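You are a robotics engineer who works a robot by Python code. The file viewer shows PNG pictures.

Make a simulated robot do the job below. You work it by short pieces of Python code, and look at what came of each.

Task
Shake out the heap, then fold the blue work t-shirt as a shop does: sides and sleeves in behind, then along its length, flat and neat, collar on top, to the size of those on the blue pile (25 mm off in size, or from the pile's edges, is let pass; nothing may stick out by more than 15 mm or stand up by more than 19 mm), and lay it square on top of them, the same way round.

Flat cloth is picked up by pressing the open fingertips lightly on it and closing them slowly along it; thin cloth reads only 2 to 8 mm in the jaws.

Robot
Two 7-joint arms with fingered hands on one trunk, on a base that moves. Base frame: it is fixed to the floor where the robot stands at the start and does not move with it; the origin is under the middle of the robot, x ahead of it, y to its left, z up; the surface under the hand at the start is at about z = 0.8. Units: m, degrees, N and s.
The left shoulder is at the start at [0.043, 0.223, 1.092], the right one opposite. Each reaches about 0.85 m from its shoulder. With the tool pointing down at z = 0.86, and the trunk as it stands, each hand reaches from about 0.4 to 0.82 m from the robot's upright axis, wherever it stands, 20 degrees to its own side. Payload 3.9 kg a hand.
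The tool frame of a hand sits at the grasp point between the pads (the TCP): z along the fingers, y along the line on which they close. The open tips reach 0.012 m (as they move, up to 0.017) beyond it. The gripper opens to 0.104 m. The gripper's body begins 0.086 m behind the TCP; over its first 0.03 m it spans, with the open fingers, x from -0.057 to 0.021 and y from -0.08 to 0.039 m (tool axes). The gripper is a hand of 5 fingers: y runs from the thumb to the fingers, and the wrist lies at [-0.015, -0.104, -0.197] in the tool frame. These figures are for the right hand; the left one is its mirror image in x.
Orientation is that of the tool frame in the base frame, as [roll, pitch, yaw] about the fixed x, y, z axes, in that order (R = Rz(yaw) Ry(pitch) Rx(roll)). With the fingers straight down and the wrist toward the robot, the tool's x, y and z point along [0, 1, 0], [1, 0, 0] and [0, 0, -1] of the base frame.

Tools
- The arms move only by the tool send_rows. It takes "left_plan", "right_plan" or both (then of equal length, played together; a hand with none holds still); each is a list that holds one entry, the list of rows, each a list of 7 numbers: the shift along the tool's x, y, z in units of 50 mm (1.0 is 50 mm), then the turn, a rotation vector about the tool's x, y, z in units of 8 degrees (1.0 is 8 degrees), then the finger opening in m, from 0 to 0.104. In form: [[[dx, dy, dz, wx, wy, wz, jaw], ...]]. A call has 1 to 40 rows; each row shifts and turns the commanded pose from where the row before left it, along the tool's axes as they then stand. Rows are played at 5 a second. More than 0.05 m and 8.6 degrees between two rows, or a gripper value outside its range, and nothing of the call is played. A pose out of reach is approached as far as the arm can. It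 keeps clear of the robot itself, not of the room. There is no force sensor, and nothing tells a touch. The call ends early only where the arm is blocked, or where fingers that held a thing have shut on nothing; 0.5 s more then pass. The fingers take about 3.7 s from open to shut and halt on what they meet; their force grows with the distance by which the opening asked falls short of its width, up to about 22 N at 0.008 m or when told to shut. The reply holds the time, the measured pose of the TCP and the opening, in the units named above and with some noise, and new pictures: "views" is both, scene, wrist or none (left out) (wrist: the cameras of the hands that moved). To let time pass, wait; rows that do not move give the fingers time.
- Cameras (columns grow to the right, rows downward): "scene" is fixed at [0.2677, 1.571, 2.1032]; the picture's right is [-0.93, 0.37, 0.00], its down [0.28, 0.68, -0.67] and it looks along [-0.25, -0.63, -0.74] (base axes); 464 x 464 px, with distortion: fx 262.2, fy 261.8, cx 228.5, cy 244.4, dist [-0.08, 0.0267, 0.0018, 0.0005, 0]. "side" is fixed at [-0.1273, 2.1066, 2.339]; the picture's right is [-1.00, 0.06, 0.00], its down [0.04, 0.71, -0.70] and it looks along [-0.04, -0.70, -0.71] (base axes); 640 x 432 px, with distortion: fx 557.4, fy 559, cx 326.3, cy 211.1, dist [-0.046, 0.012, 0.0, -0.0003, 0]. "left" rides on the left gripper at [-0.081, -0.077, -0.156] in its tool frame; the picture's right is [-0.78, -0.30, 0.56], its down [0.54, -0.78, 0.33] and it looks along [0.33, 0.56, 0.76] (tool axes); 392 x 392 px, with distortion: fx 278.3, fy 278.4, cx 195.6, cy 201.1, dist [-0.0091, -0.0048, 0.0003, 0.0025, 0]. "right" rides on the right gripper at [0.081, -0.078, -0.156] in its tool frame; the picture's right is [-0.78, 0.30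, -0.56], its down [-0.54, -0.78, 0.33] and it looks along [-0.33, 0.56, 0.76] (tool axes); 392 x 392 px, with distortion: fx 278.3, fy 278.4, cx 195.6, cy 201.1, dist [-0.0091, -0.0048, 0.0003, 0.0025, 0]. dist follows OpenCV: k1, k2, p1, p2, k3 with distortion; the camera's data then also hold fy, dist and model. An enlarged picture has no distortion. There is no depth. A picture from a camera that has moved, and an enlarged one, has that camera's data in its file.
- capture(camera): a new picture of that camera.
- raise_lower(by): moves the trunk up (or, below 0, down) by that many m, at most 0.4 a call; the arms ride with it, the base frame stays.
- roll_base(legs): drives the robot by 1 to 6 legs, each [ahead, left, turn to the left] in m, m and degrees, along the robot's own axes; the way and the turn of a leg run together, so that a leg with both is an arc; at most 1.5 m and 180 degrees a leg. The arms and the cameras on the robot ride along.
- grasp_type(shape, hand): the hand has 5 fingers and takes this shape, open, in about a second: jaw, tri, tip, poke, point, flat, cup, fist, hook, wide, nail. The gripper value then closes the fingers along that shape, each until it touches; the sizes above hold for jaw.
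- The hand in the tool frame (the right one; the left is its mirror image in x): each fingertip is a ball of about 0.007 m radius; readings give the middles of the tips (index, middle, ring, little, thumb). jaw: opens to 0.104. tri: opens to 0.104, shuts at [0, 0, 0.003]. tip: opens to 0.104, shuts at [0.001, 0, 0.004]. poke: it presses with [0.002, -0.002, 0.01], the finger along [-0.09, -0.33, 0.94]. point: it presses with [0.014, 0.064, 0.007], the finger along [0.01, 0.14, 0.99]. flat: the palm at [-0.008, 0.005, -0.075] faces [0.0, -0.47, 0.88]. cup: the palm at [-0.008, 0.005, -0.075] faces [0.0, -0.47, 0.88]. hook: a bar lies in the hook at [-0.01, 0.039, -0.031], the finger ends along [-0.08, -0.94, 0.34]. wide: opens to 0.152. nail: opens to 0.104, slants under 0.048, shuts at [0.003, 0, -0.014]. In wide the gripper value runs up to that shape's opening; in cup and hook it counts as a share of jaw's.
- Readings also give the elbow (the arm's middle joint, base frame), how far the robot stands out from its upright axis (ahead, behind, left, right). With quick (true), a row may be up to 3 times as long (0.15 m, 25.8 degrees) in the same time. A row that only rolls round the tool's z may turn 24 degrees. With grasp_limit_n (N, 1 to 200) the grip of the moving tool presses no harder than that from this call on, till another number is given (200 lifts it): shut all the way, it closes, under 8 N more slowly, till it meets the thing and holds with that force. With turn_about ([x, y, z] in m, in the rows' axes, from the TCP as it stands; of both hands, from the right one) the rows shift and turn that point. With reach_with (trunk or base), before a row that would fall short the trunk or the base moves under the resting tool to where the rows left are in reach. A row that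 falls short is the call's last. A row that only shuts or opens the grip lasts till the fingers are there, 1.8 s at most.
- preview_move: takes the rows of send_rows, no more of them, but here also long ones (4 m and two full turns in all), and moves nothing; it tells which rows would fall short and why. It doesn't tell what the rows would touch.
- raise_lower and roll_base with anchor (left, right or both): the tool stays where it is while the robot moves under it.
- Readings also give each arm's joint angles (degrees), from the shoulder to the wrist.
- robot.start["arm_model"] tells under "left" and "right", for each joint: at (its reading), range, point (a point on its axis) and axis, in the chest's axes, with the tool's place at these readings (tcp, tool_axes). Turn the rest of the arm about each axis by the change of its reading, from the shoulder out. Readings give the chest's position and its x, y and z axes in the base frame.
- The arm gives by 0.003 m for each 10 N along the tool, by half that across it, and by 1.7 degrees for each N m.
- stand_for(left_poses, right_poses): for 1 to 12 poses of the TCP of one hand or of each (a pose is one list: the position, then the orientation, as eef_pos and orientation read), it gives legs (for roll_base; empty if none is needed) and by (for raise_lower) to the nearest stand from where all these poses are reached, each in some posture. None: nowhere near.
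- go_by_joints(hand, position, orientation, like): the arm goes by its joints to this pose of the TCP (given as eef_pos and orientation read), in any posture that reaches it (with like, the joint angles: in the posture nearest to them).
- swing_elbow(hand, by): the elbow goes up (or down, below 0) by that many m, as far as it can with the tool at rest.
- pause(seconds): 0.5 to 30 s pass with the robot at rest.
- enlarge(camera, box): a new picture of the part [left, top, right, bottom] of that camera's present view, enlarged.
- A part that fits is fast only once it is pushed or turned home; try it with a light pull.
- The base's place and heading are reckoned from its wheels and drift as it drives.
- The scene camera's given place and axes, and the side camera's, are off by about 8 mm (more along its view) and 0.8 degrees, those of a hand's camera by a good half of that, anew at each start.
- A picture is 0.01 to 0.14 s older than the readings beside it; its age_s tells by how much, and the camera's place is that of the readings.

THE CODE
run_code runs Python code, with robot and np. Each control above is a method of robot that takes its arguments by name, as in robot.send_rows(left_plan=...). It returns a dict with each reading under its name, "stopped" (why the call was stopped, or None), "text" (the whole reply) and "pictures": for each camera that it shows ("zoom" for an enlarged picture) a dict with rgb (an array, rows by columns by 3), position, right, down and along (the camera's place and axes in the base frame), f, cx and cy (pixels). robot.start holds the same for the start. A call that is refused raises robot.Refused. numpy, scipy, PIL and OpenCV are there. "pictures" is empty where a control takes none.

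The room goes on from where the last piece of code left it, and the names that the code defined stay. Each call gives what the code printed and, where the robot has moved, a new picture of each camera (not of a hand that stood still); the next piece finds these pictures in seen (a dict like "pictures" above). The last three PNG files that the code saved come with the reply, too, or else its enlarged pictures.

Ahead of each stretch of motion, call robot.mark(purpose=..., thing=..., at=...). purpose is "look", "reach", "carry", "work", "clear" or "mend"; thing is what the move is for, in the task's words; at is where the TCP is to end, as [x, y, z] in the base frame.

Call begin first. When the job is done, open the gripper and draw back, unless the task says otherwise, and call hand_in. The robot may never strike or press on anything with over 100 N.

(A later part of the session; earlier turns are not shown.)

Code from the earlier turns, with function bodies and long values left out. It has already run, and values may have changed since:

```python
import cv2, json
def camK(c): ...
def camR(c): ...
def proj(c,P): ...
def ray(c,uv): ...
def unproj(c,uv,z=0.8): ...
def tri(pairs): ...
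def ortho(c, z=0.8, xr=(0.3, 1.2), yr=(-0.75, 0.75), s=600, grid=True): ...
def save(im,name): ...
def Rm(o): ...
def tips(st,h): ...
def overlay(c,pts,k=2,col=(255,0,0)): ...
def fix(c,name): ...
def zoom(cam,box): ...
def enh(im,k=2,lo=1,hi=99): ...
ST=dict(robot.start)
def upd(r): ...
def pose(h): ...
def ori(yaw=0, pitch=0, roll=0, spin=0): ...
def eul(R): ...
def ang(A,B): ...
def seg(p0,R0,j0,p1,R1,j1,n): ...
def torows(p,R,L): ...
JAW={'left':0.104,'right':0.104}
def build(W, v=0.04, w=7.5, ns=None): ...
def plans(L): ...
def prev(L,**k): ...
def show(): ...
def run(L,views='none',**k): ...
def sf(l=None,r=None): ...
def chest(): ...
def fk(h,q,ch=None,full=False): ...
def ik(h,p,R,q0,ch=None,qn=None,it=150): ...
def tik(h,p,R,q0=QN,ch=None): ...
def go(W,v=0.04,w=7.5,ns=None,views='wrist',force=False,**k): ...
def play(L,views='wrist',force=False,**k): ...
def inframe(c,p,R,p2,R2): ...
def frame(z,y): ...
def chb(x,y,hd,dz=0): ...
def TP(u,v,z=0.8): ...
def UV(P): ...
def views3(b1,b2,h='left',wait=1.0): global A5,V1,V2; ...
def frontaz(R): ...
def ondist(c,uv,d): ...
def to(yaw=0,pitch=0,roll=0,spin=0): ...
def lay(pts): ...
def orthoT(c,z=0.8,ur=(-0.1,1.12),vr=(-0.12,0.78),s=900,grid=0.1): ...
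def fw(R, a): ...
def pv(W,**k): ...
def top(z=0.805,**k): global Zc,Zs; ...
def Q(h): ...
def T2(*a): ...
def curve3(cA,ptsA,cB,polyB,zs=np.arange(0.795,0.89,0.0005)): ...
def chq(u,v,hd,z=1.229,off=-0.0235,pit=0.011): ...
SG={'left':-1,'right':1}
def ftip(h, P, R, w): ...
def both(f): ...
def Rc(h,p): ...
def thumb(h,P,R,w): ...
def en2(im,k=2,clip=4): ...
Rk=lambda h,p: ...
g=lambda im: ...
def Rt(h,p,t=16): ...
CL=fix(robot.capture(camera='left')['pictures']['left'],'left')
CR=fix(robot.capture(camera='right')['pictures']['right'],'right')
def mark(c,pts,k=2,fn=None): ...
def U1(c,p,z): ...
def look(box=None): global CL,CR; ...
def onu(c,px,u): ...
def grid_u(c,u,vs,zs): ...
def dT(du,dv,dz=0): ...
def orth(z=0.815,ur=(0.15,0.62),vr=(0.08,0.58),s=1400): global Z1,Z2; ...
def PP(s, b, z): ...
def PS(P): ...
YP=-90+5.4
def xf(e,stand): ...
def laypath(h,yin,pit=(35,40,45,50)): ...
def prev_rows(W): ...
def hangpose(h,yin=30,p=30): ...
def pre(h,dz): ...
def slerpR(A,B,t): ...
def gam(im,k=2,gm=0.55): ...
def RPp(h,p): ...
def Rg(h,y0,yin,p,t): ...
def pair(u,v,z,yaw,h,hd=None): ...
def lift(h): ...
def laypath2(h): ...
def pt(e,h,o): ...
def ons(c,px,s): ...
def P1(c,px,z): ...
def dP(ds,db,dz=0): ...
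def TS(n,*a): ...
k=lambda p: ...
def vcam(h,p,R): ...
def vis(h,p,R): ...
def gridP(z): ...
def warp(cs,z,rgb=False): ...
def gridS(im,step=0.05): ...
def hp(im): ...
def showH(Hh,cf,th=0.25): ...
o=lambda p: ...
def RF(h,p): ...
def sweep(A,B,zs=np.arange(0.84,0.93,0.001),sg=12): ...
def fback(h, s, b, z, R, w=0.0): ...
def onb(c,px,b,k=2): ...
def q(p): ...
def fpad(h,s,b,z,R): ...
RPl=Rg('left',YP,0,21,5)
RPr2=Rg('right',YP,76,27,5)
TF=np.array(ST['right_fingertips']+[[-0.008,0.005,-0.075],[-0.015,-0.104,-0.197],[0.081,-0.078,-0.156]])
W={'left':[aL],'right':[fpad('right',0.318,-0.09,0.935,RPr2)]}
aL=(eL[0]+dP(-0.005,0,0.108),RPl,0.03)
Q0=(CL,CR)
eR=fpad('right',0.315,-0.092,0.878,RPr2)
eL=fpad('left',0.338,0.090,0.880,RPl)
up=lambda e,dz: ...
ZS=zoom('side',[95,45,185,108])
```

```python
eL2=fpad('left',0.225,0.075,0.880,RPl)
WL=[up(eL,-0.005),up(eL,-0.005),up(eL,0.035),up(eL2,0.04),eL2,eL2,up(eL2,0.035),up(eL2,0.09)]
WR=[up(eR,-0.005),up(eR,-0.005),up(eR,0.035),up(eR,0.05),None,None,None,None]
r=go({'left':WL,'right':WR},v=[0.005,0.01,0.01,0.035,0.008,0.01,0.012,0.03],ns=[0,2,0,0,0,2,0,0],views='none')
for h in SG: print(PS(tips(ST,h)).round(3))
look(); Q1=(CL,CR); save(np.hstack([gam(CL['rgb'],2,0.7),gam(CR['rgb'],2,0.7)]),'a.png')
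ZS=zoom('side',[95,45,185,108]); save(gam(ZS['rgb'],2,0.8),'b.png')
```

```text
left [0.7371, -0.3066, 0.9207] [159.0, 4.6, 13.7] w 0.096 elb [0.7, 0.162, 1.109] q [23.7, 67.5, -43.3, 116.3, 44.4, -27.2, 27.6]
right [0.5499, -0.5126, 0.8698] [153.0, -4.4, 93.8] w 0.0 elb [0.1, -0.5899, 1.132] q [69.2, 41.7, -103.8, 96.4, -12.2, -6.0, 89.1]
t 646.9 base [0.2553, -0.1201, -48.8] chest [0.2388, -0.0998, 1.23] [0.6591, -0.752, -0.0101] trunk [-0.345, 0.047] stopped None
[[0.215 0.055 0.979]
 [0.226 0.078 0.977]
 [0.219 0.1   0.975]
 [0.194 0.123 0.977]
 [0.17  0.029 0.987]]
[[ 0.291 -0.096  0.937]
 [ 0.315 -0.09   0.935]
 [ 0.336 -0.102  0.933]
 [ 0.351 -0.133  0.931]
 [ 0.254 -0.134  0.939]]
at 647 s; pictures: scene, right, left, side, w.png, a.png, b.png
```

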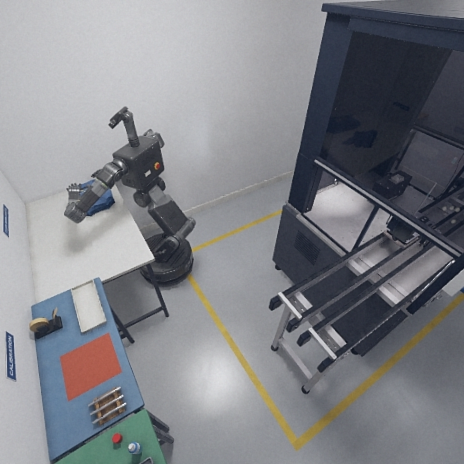

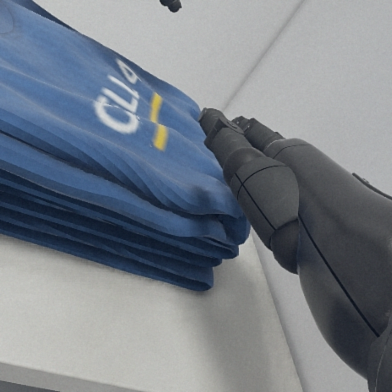

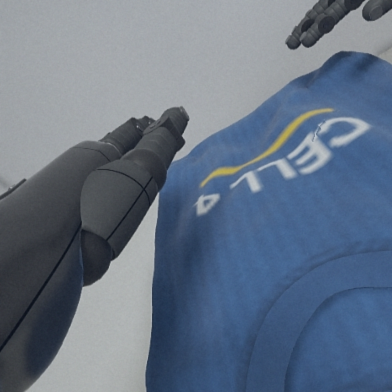

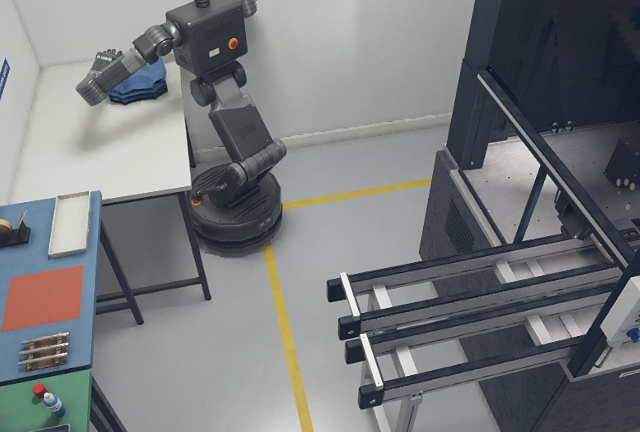

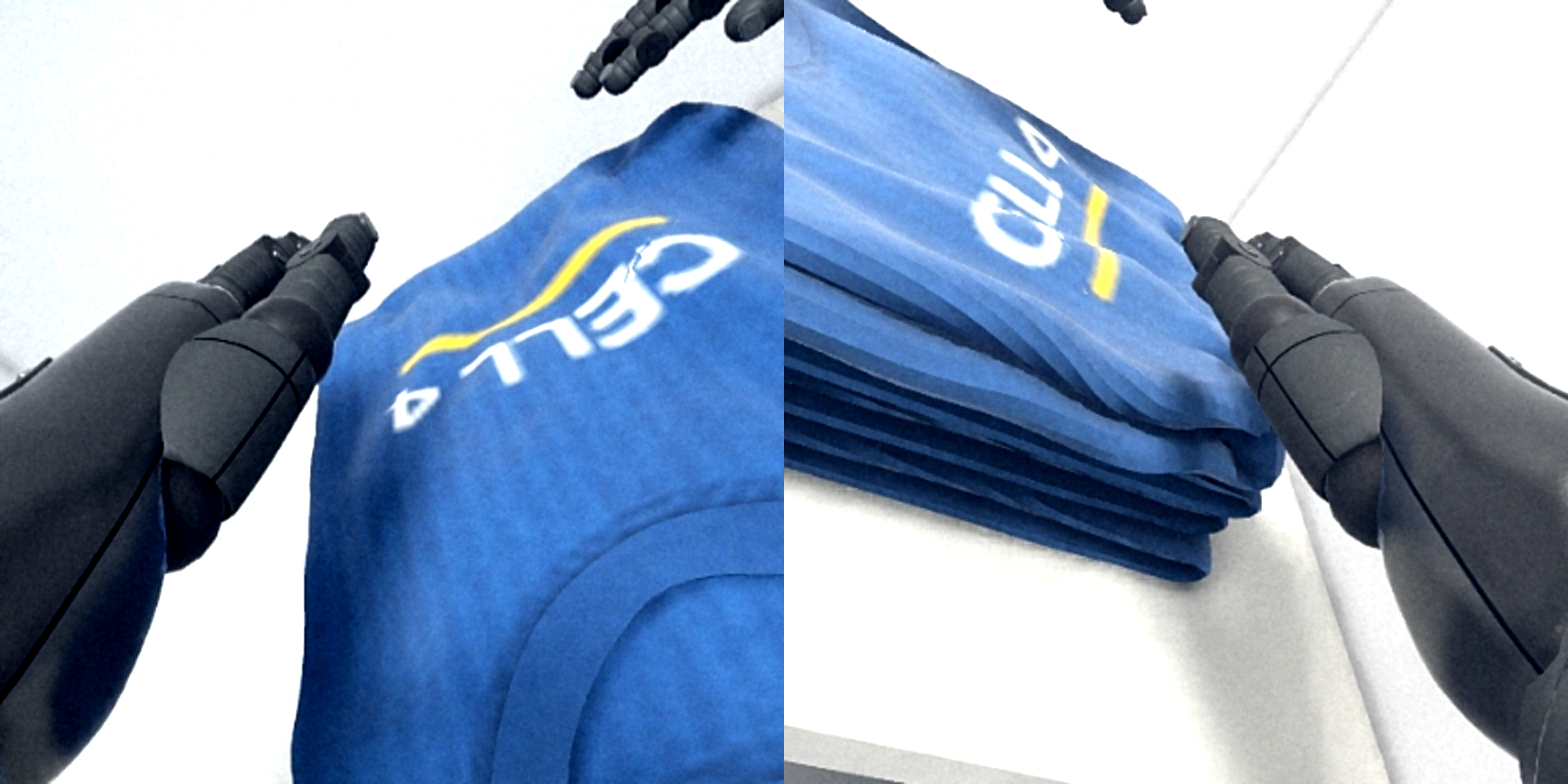

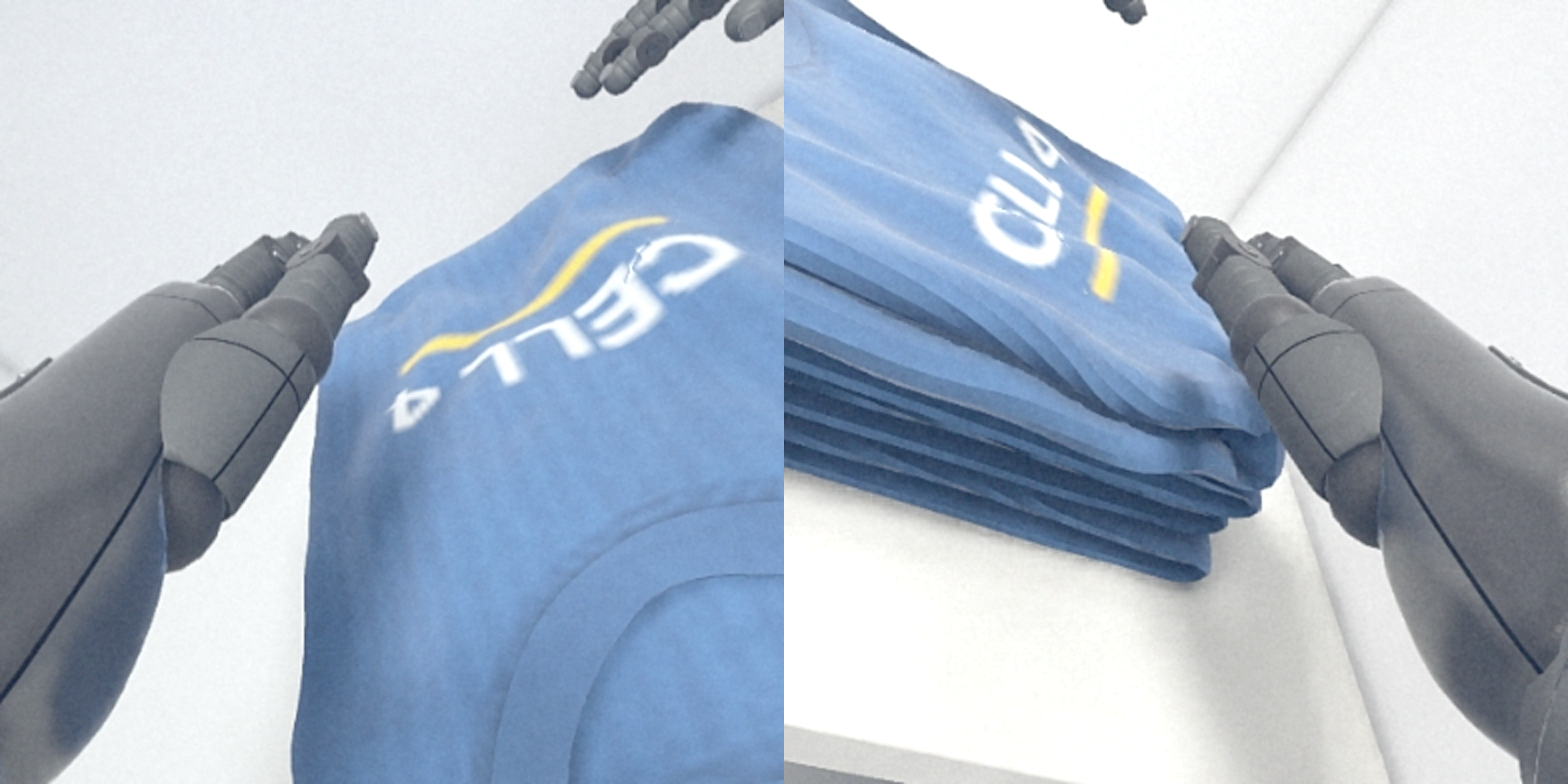

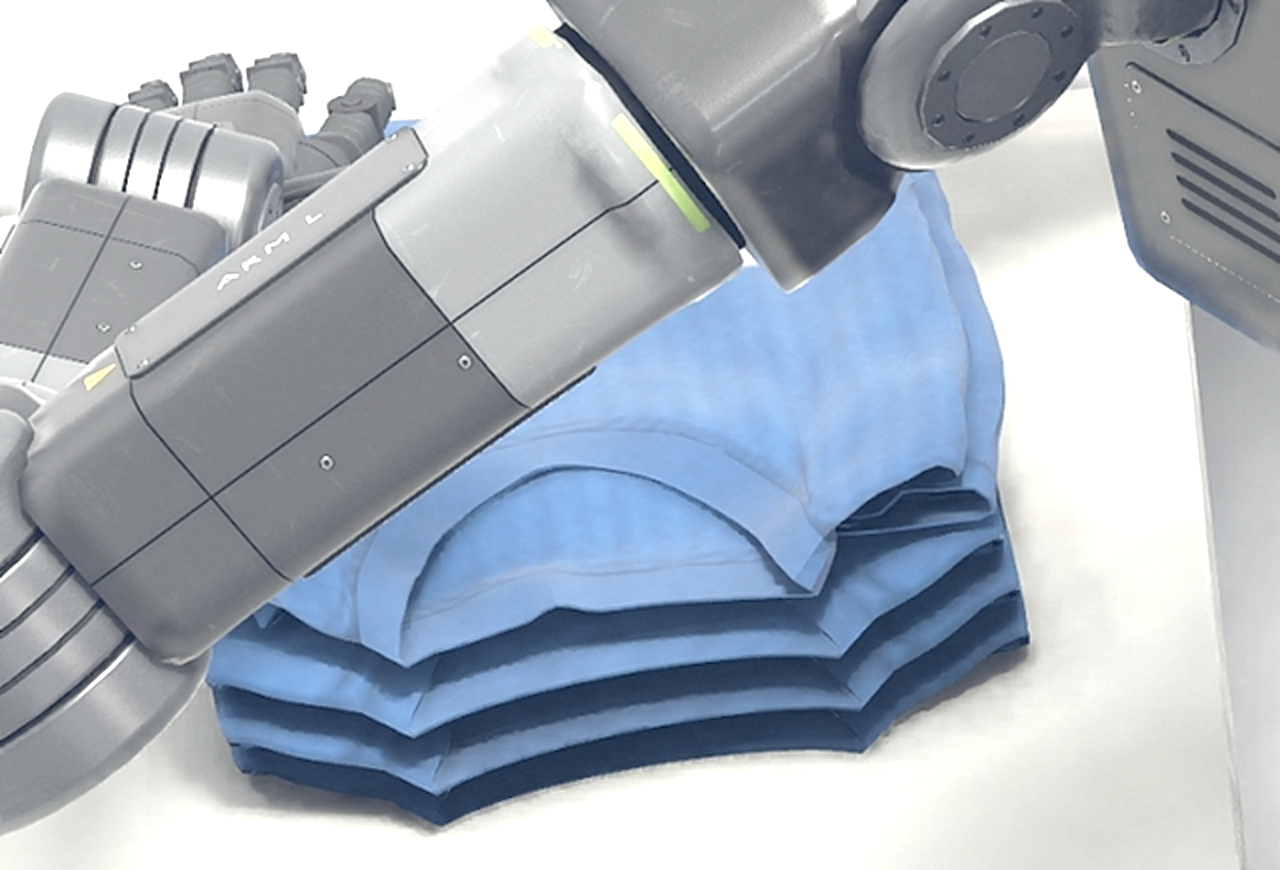

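```python
def sil(c,x0,x1,step=12,ymax=392):
    im=cv2.GaussianBlur(c['rgb'].astype(np.float32),(0,0),0.7); m=(im[...,2]-im[...,0])/(im[...,2]+5)>0.22; m&=im[...,2]>45
    m=cv2.morphologyEx(m.astype(np.uint8),cv2.MORPH_OPEN,np.ones((3,3),np.uint8)); out=[]
    for x in range(x0,x1,step):
        ys=np.nonzero(m[:ymax,x])[0]
        if len(ys) and ys[0]>1: out.append((x,ys[0]-0.5))
    return out
for n,Q in(('before',Q0),('after',Q1)):
    print(n,PS(Q[1]['position']).round(3))
    print(' '.join('%.3f:%.3f'%tuple(onb(Q[1],p,0.105,1)[[0,2]]) for p in sil(Q[1],30,200,8)))
c=Q1[0]; print(PS(c['position']).round(3))
print(' '.join('%.3f:%.3f'%tuple(ons(c,np.array(p)*2,0.335)[[1,2]]) for p in sil(c,176,392,8)))
c=Q0[0]; print(' '.join('%.3f:%.3f'%tuple(ons(c,np.array(p)*2,0.335)[[1,2]]) for p in sil(c,184,392,10)))
a,b=Q1
TS('bar near',(a,(667,219)),(b,o((1103,298))));TS('4 tip',(a,(402,430)),(b,o((1020,118))));TS('C top',(a,(720,270)),(b,o((978,232))));TS('bar mid',(a,(612,232)),(b,o((1098,252))))
```

```text
before [[ 0.186 -0.291  0.985]]
0.100:0.892 0.108:0.892 0.117:0.891 0.126:0.891 0.135:0.891 0.145:0.891 0.154:0.891 0.164:0.892 0.173:0.893 0.183:0.894 0.192:0.896 0.203:0.896 0.214:0.896 0.225:0.896 0.237:0.897 0.249:0.897 0.260:0.898 0.272:0.899 0.284:0.901 0.296:0.903 0.330:0.895
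after [[ 0.183 -0.292  0.98 ]]
0.103:0.891 0.112:0.890 0.121:0.890 0.130:0.889 0.139:0.889 0.149:0.890 0.158:0.891 0.167:0.892 0.178:0.892 0.187:0.893 0.198:0.894 0.209:0.894 0.220:0.895 0.232:0.894 0.243:0.895 0.255:0.895 0.230:0.975 0.293:0.897 0.308:0.896 0.325:0.892
[[ 0.004 -0.003  1.044]]
0.075:0.913 0.078:0.892 0.063:0.895 0.050:0.895 0.037:0.896 0.026:0.895 0.015:0.893 0.004:0.892 -0.007:0.891 -0.018:0.891 -0.030:0.891 -0.042:0.893 -0.053:0.894 -0.064:0.894 -0.074:0.895 -0.085:0.896 -0.094:0.893 -0.103:0.891 -0.112:0.889 -0.135:0.929 -0.133:0.893 -0.141:0.889 -0.157:0.877 -0.164:0.871 -0.172:0.862 -0.179:0.852
0.069:0.948 0.044:0.969 0.037:0.963 0.068:0.898 0.055:0.900 0.043:0.900 0.032:0.899 0.021:0.899 0.011:0.898 0.000:0.898 -0.010:0.898 -0.021:0.898 -0.031:0.898 -0.041:0.899 -0.050:0.899 -0.060:0.899 -0.069:0.899 -0.078:0.899 -0.087:0.898 -0.095:0.896 -0.112:0.935
bar near [ 0.25  -0.082  0.886] [array([-0.6, -0.6]), array([-0.9,  0.4])]
4 tip [0.199 0.067 0.897] [array([-0.1, -0.1]), array([-0.1,  0. ])]
C top [ 0.197 -0.077  0.886] [array([0.6, 0.5]), array([ 0.7, -0.2])]
bar mid [ 0.246 -0.058  0.896] [array([1.1, 1.3]), array([ 1.6, -0.8])]
at 647 s; pictures: none, as the robot has not moved
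```

```python
print(PS(ZS['position']))
print('far hem (old)',[P1(ZS,p,0.858)[:2].tolist() for p in[(163,215),(145,265),(136,320),(143,390),(152,440)]])
print('far chest (old)',[P1(ZS,p,0.874)[:2].tolist() for p in[(174,175),(158,260),(153,330),(160,430),(170,520),(193,590)]])
print('near hem (now)',[P1(ZS,p,0.860)[:2].tolist() for p in[(991,505),(998,450),(1005,385),(997,330),(975,275),(951,235),(944,200)]])
print('near chest (now)',[P1(ZS,p,0.874)[:2].tolist() for p in[(962,470),(968,370),(955,300),(935,245),(914,195)]])
print('pile old',[P1(ZS,p,z)[:2].tolist() for p,z in[((1040,640),0.79),((1027,590),0.815),((1013,538),0.838),((255,773),0.79),((243,745),0.803),((222,686),0.824),((198,597),0.843)]])
```

```text
[[-2.42105746 -0.11562581  2.33931534]]
far hem (old) [[0.346, 0.135], [0.311, 0.143], [0.273, 0.149], [0.222, 0.149], [0.186, 0.148]]
far chest (old) [[0.345, 0.127], [0.284, 0.136], [0.234, 0.14], [0.164, 0.142], [0.102, 0.142], [0.054, 0.137]]
near hem (now) [[0.041, -0.133], [0.077, -0.14], [0.12, -0.148], [0.159, -0.15], [0.2, -0.148], [0.232, -0.143], [0.258, -0.144]]
near chest (now) [[0.044, -0.126], [0.11, -0.137], [0.16, -0.138], [0.201, -0.136], [0.24, -0.133]]
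pile old [[0.061, -0.139], [0.055, -0.138], [0.053, -0.138], [0.067, 0.138], [0.065, 0.139], [0.072, 0.14], [0.101, 0.141]]
at 647 s; pictures: none, as the robot has not moved
```

```python
def fmid(h,s,b,z,R,w=0.104):
    return (PP(s,b,z)-R@np.array(ST[h+'_fingertips'][1]),R,w)
RT=Rg('right',YP,87,21,5)
e0=fmid('right',0.155,-0.178,0.872,RT); e1=fmid('right',0.155,-0.132,0.872,RT)
print(PS(np.array([e1[0]+e1[1]@np.array(t) for t in ST['right_fingertips']+[[-0.008,0.005,-0.075],[-0.015,-0.104,-0.197],[0.081,-0.078,-0.156]]])).round(3))
robot.mark(purpose='work',thing='near hem fold of the blue t-shirt, tucked in',at=list(map(float,e1[0])))
r=go({'right':[fmid('right',0.17,-0.18,0.915,RT),e0]},v=[0.035,0.015],views='none')
print(PS(tips(ST,'right')).round(3))
look(); save(gam(CR['rgb'],3,0.7),'a.png')
ZS=zoom('side',[95,45,185,108]); save(gam(ZS['rgb'],2,0.8),'b.png')
```

```text
[[ 0.132 -0.142  0.875]
 [ 0.154 -0.132  0.872]
 [ 0.177 -0.14   0.871]
 [ 0.198 -0.167  0.872]
 [ 0.103 -0.186  0.882]
 [ 0.151 -0.245  0.887]
 [ 0.161 -0.391  0.961]
 [ 0.064 -0.35   0.94 ]]
left [0.7365, -0.3065, 0.9211] [158.9, 4.6, 13.6] w 0.096 elb [0.7, 0.162, 1.109] q [23.7, 67.5, -43.3, 116.3, 44.4, -27.2, 27.6]
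right [0.4163, -0.3988, 0.8173] [158.7, -4.8, 104.3] w 0.0 elb [0.026, -0.578, 1.121] q [61.3, 53.3, -111.8, 116.3, -24.1, -10.3, 85.1]
t 649.9 base [0.2553, -0.1201, -48.8] chest [0.2381, -0.0995, 1.23] [0.6591, -0.752, -0.0095] trunk [-0.345, 0.047] stopped None
[[ 0.132 -0.188  0.876]
 [ 0.154 -0.178  0.874]
 [ 0.177 -0.185  0.872]
 [ 0.198 -0.213  0.873]
 [ 0.103 -0.232  0.883]]
at 650 s; pictures: scene, right, side, w.png, a.png, b.png
```

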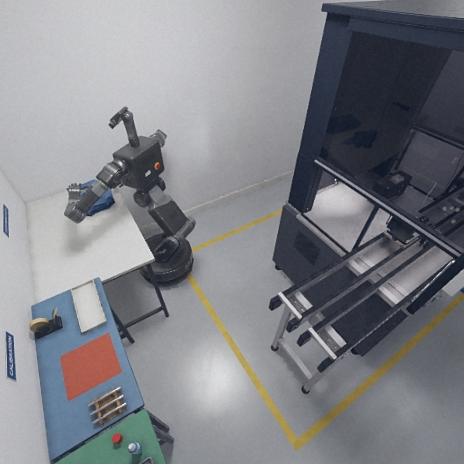

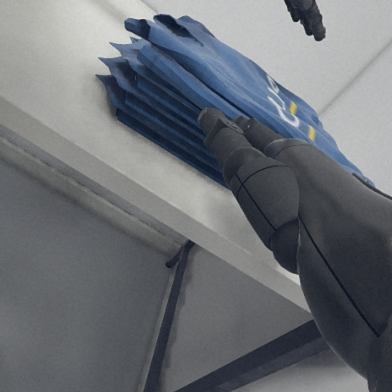

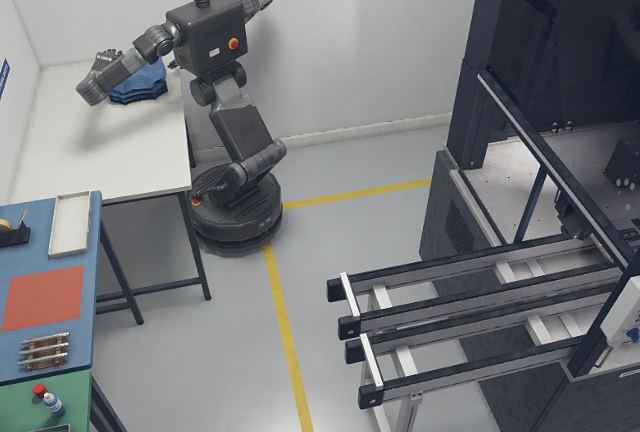

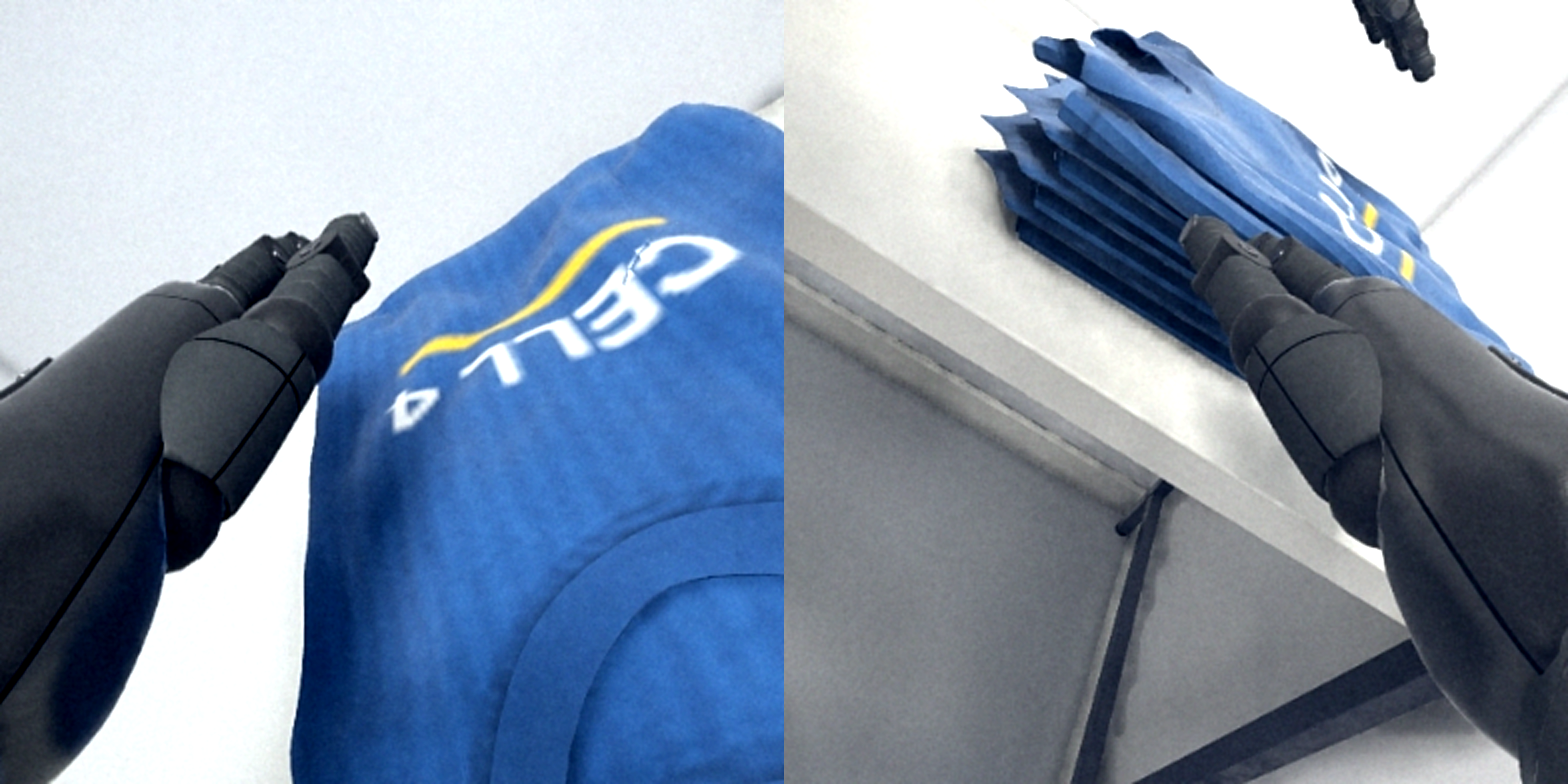

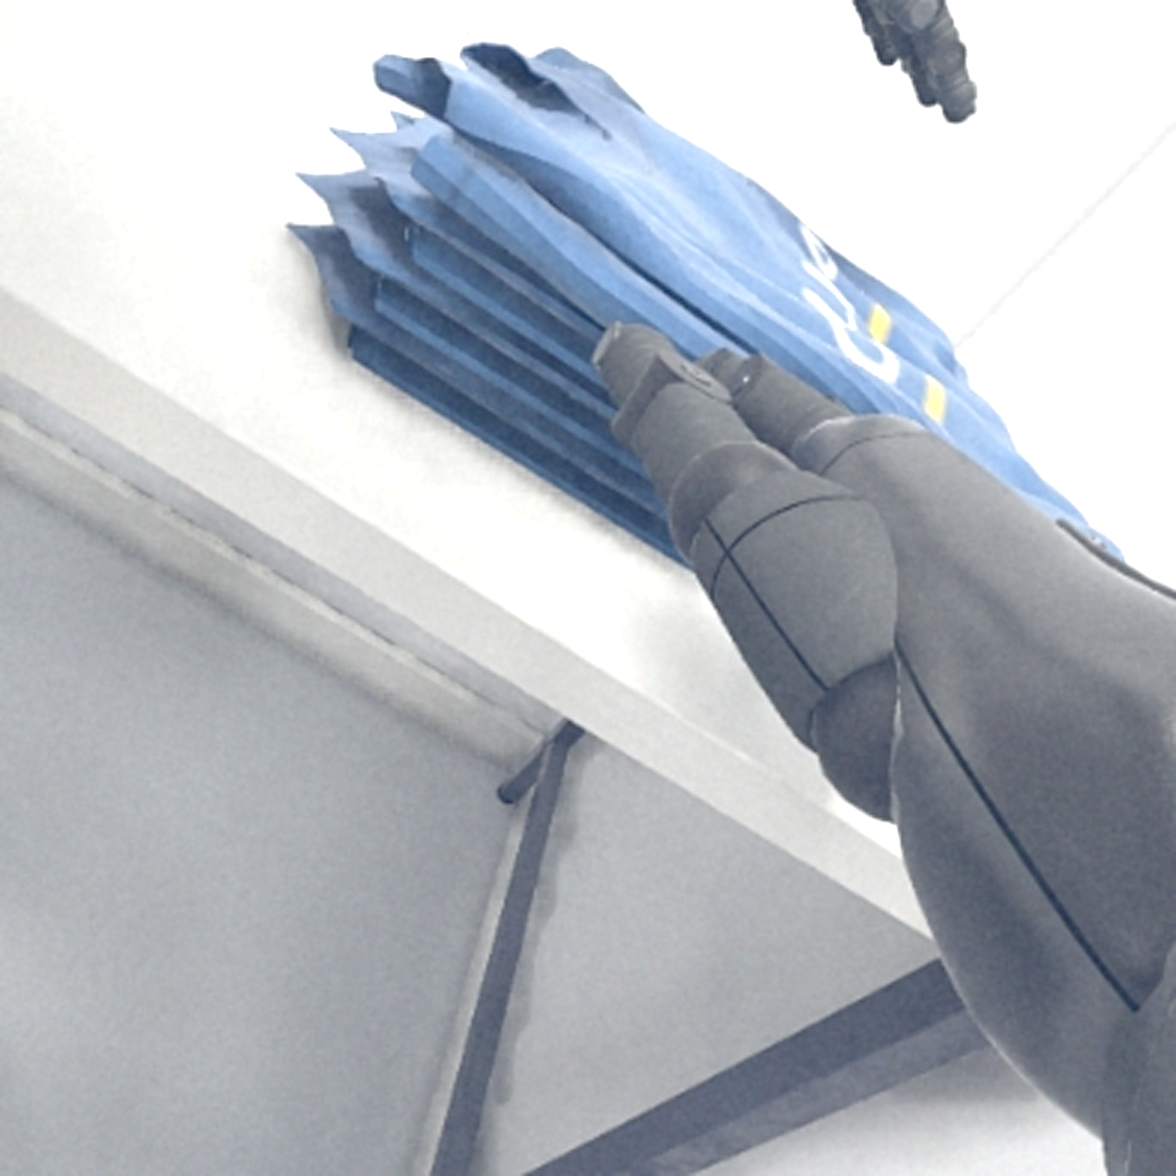

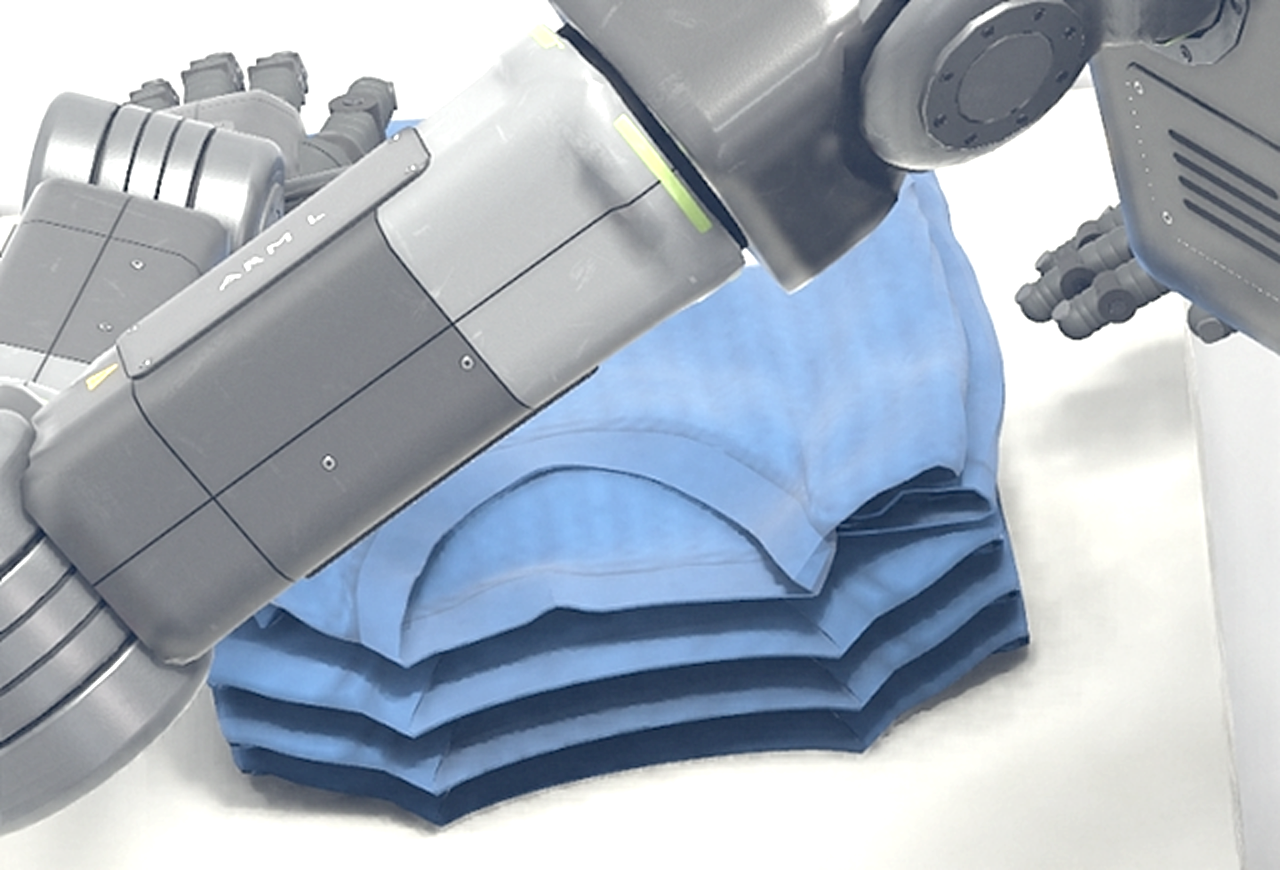

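```python
for n,px,b in[('hem low',(590,316),-0.152),('hem outer',(600,303),-0.157),('hem top',(620,280),-0.147),('gap',(650,283),-0.143),('chest edge',(670,270),-0.146),('pile edge',(560,320),-0.139)]: print(n,onb(CR,px,b,3))
e0=fmid('right',0.155,-0.168,0.871,RT); e1=fmid('right',0.155,-0.133,0.871,RT)
r=go({'right':[e0,e1]},v=[0.008,0.005],views='none')
print(PS(tips(ST,'right')).round(3))
look(); save(gam(CR['rgb'],3,0.7),'a.png')
ZS=zoom('side',[95,45,185,108]); save(gam(ZS['rgb'],2,0.8),'b.png')
```

```text
hem low [ 0.099 -0.152  0.864]
hem outer [ 0.099 -0.157  0.87 ]
hem top [ 0.101 -0.147  0.876]
gap [ 0.11  -0.143  0.879]
chest edge [ 0.112 -0.146  0.886]
pile edge [ 0.094 -0.139  0.853]
left [0.7369, -0.3065, 0.9208] [158.9, 4.6, 13.7] w 0.096 elb [0.7, 0.162, 1.109] q [23.6, 67.5, -43.3, 116.2, 44.3, -27.1, 27.6]
right [0.4594, -0.3874, 0.8141] [159.0, -4.4, 104.3] w 0.0 elb [0.078, -0.584, 1.117] q [64.9, 44.5, -114.6, 112.4, -21.6, -14.4, 87.6]
t 652.1 base [0.2553, -0.1201, -48.8] chest [0.2386, -0.0995, 1.2306] [0.6591, -0.752, -0.0096] trunk [-0.345, 0.047] stopped None
[[ 0.132 -0.143  0.873]
 [ 0.155 -0.133  0.87 ]
 [ 0.178 -0.141  0.869]
 [ 0.198 -0.168  0.87 ]
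 [ 0.103 -0.187  0.88 ]]
at 652 s; pictures: scene, right, side, w.png, a.png, b.png
```

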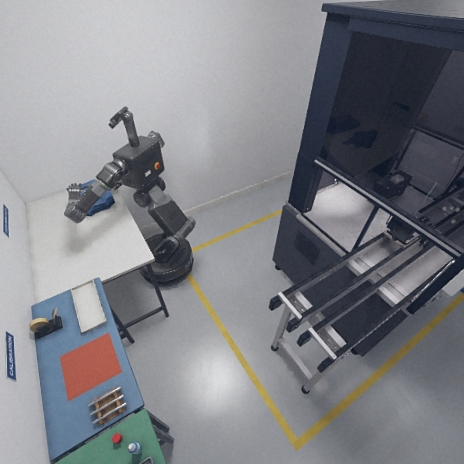

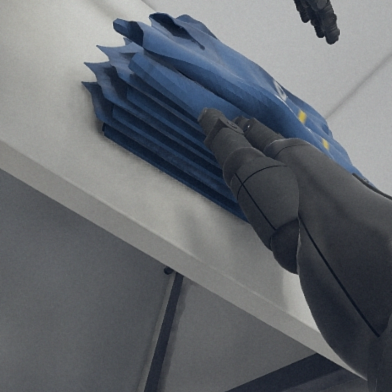

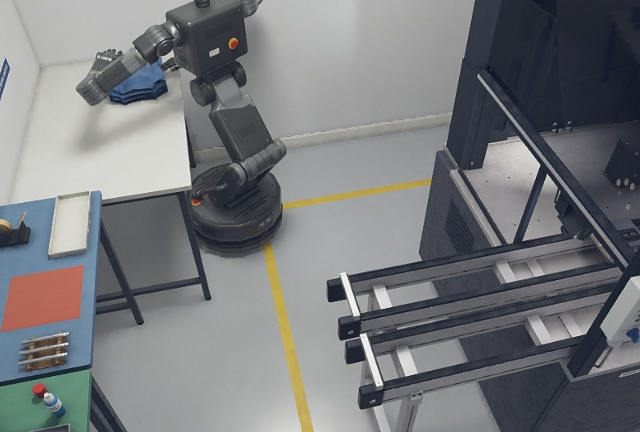

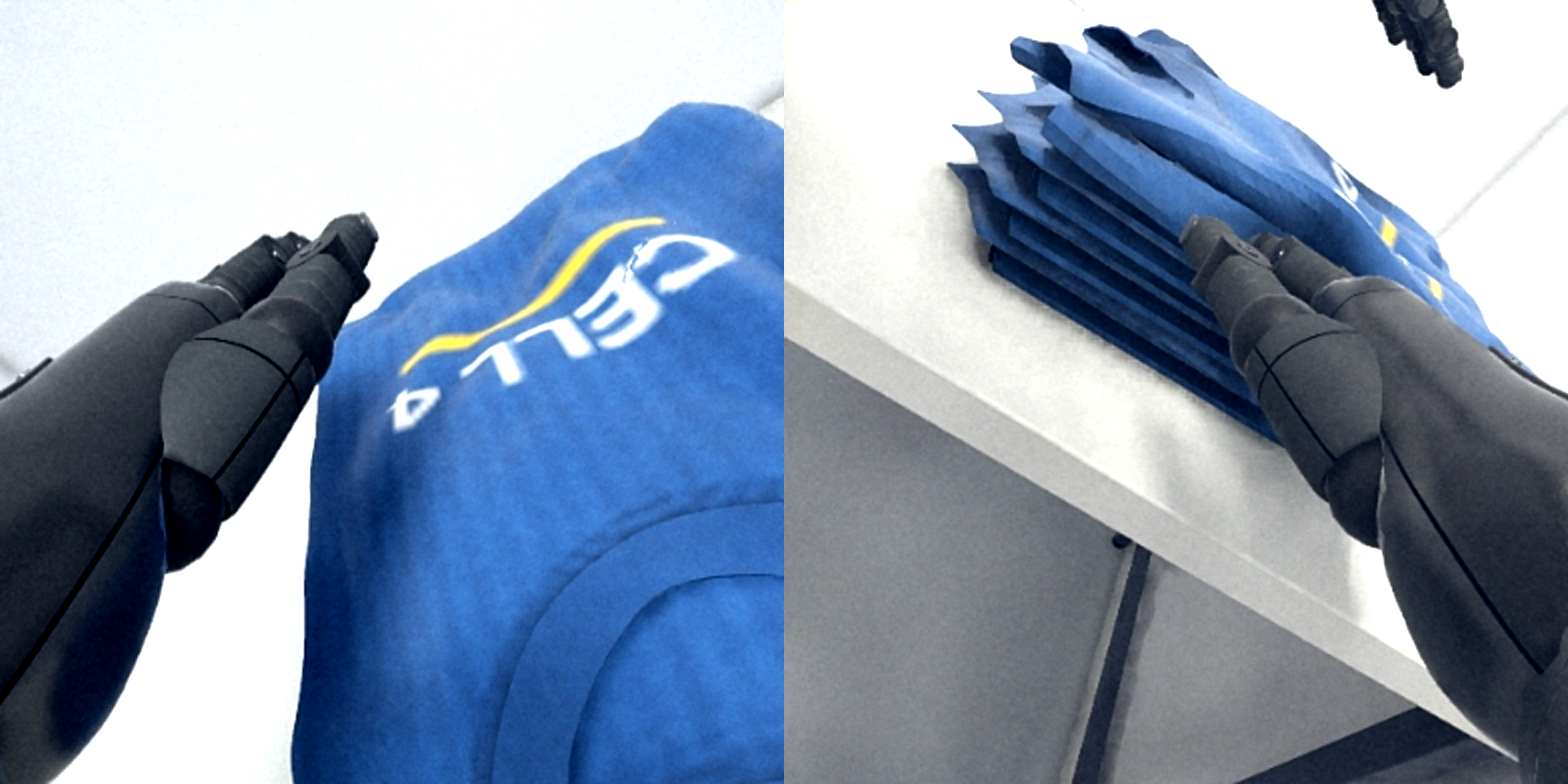

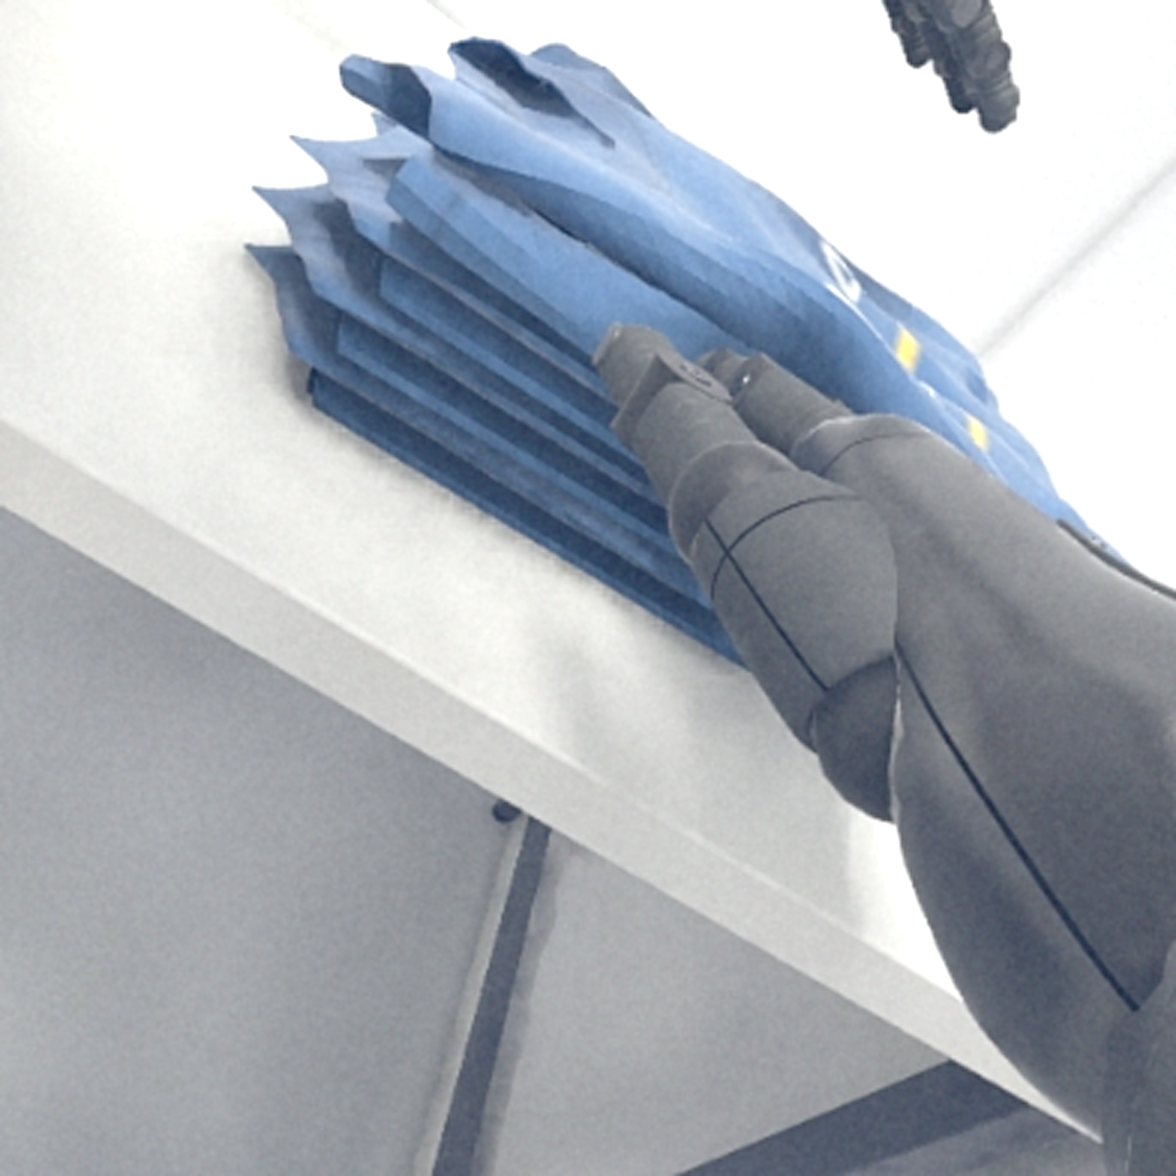

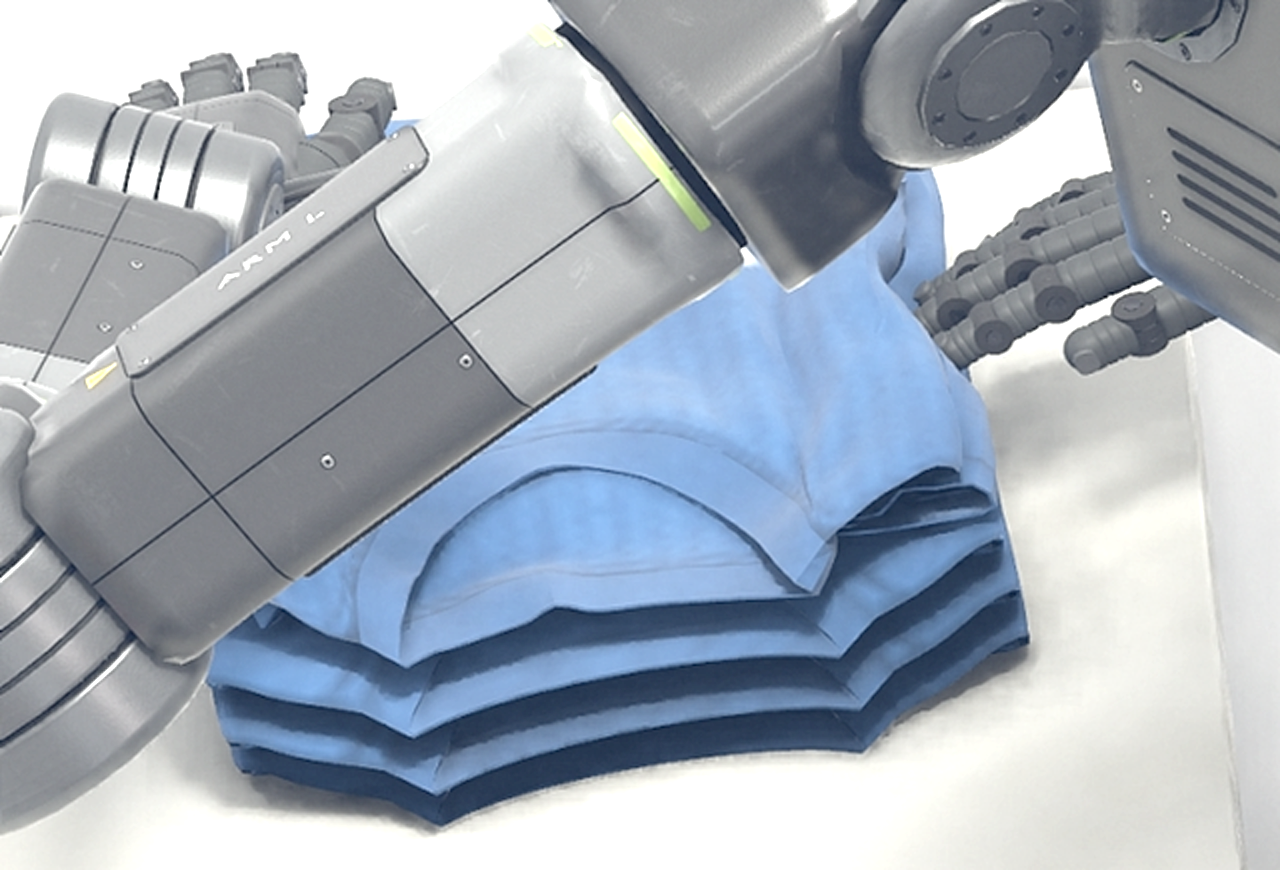

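```python
r=go({'right':[fmid('right',0.155,-0.15,0.873,RT),fmid('right',0.155,-0.178,0.874,RT)]},v=[0.006,0.012],views='none')
look(); save(gam(CR['rgb'],3,0.7),'a.png')
ZS=zoom('side',[95,45,185,108]); save(gam(ZS['rgb'],2,0.8),'b.png')
```

```text
left [0.7364, -0.3065, 0.9212] [158.9, 4.6, 13.6] w 0.096 elb [0.7, 0.162, 1.109] q [23.6, 67.5, -43.3, 116.2, 44.3, -27.1, 27.6]
right [0.4156, -0.3989, 0.8184] [158.7, -4.8, 104.4] w 0.0 elb [0.026, -0.579, 1.123] q [61.6, 53.3, -112.2, 116.4, -24.7, -10.2, 85.9]
t 654.0 base [0.2553, -0.1201, -48.8] chest [0.238, -0.0994, 1.2306] [0.6591, -0.752, -0.0092] trunk [-0.345, 0.047] stopped None
at 654 s; pictures: scene, right, side, w.png, a.png, b.png
```

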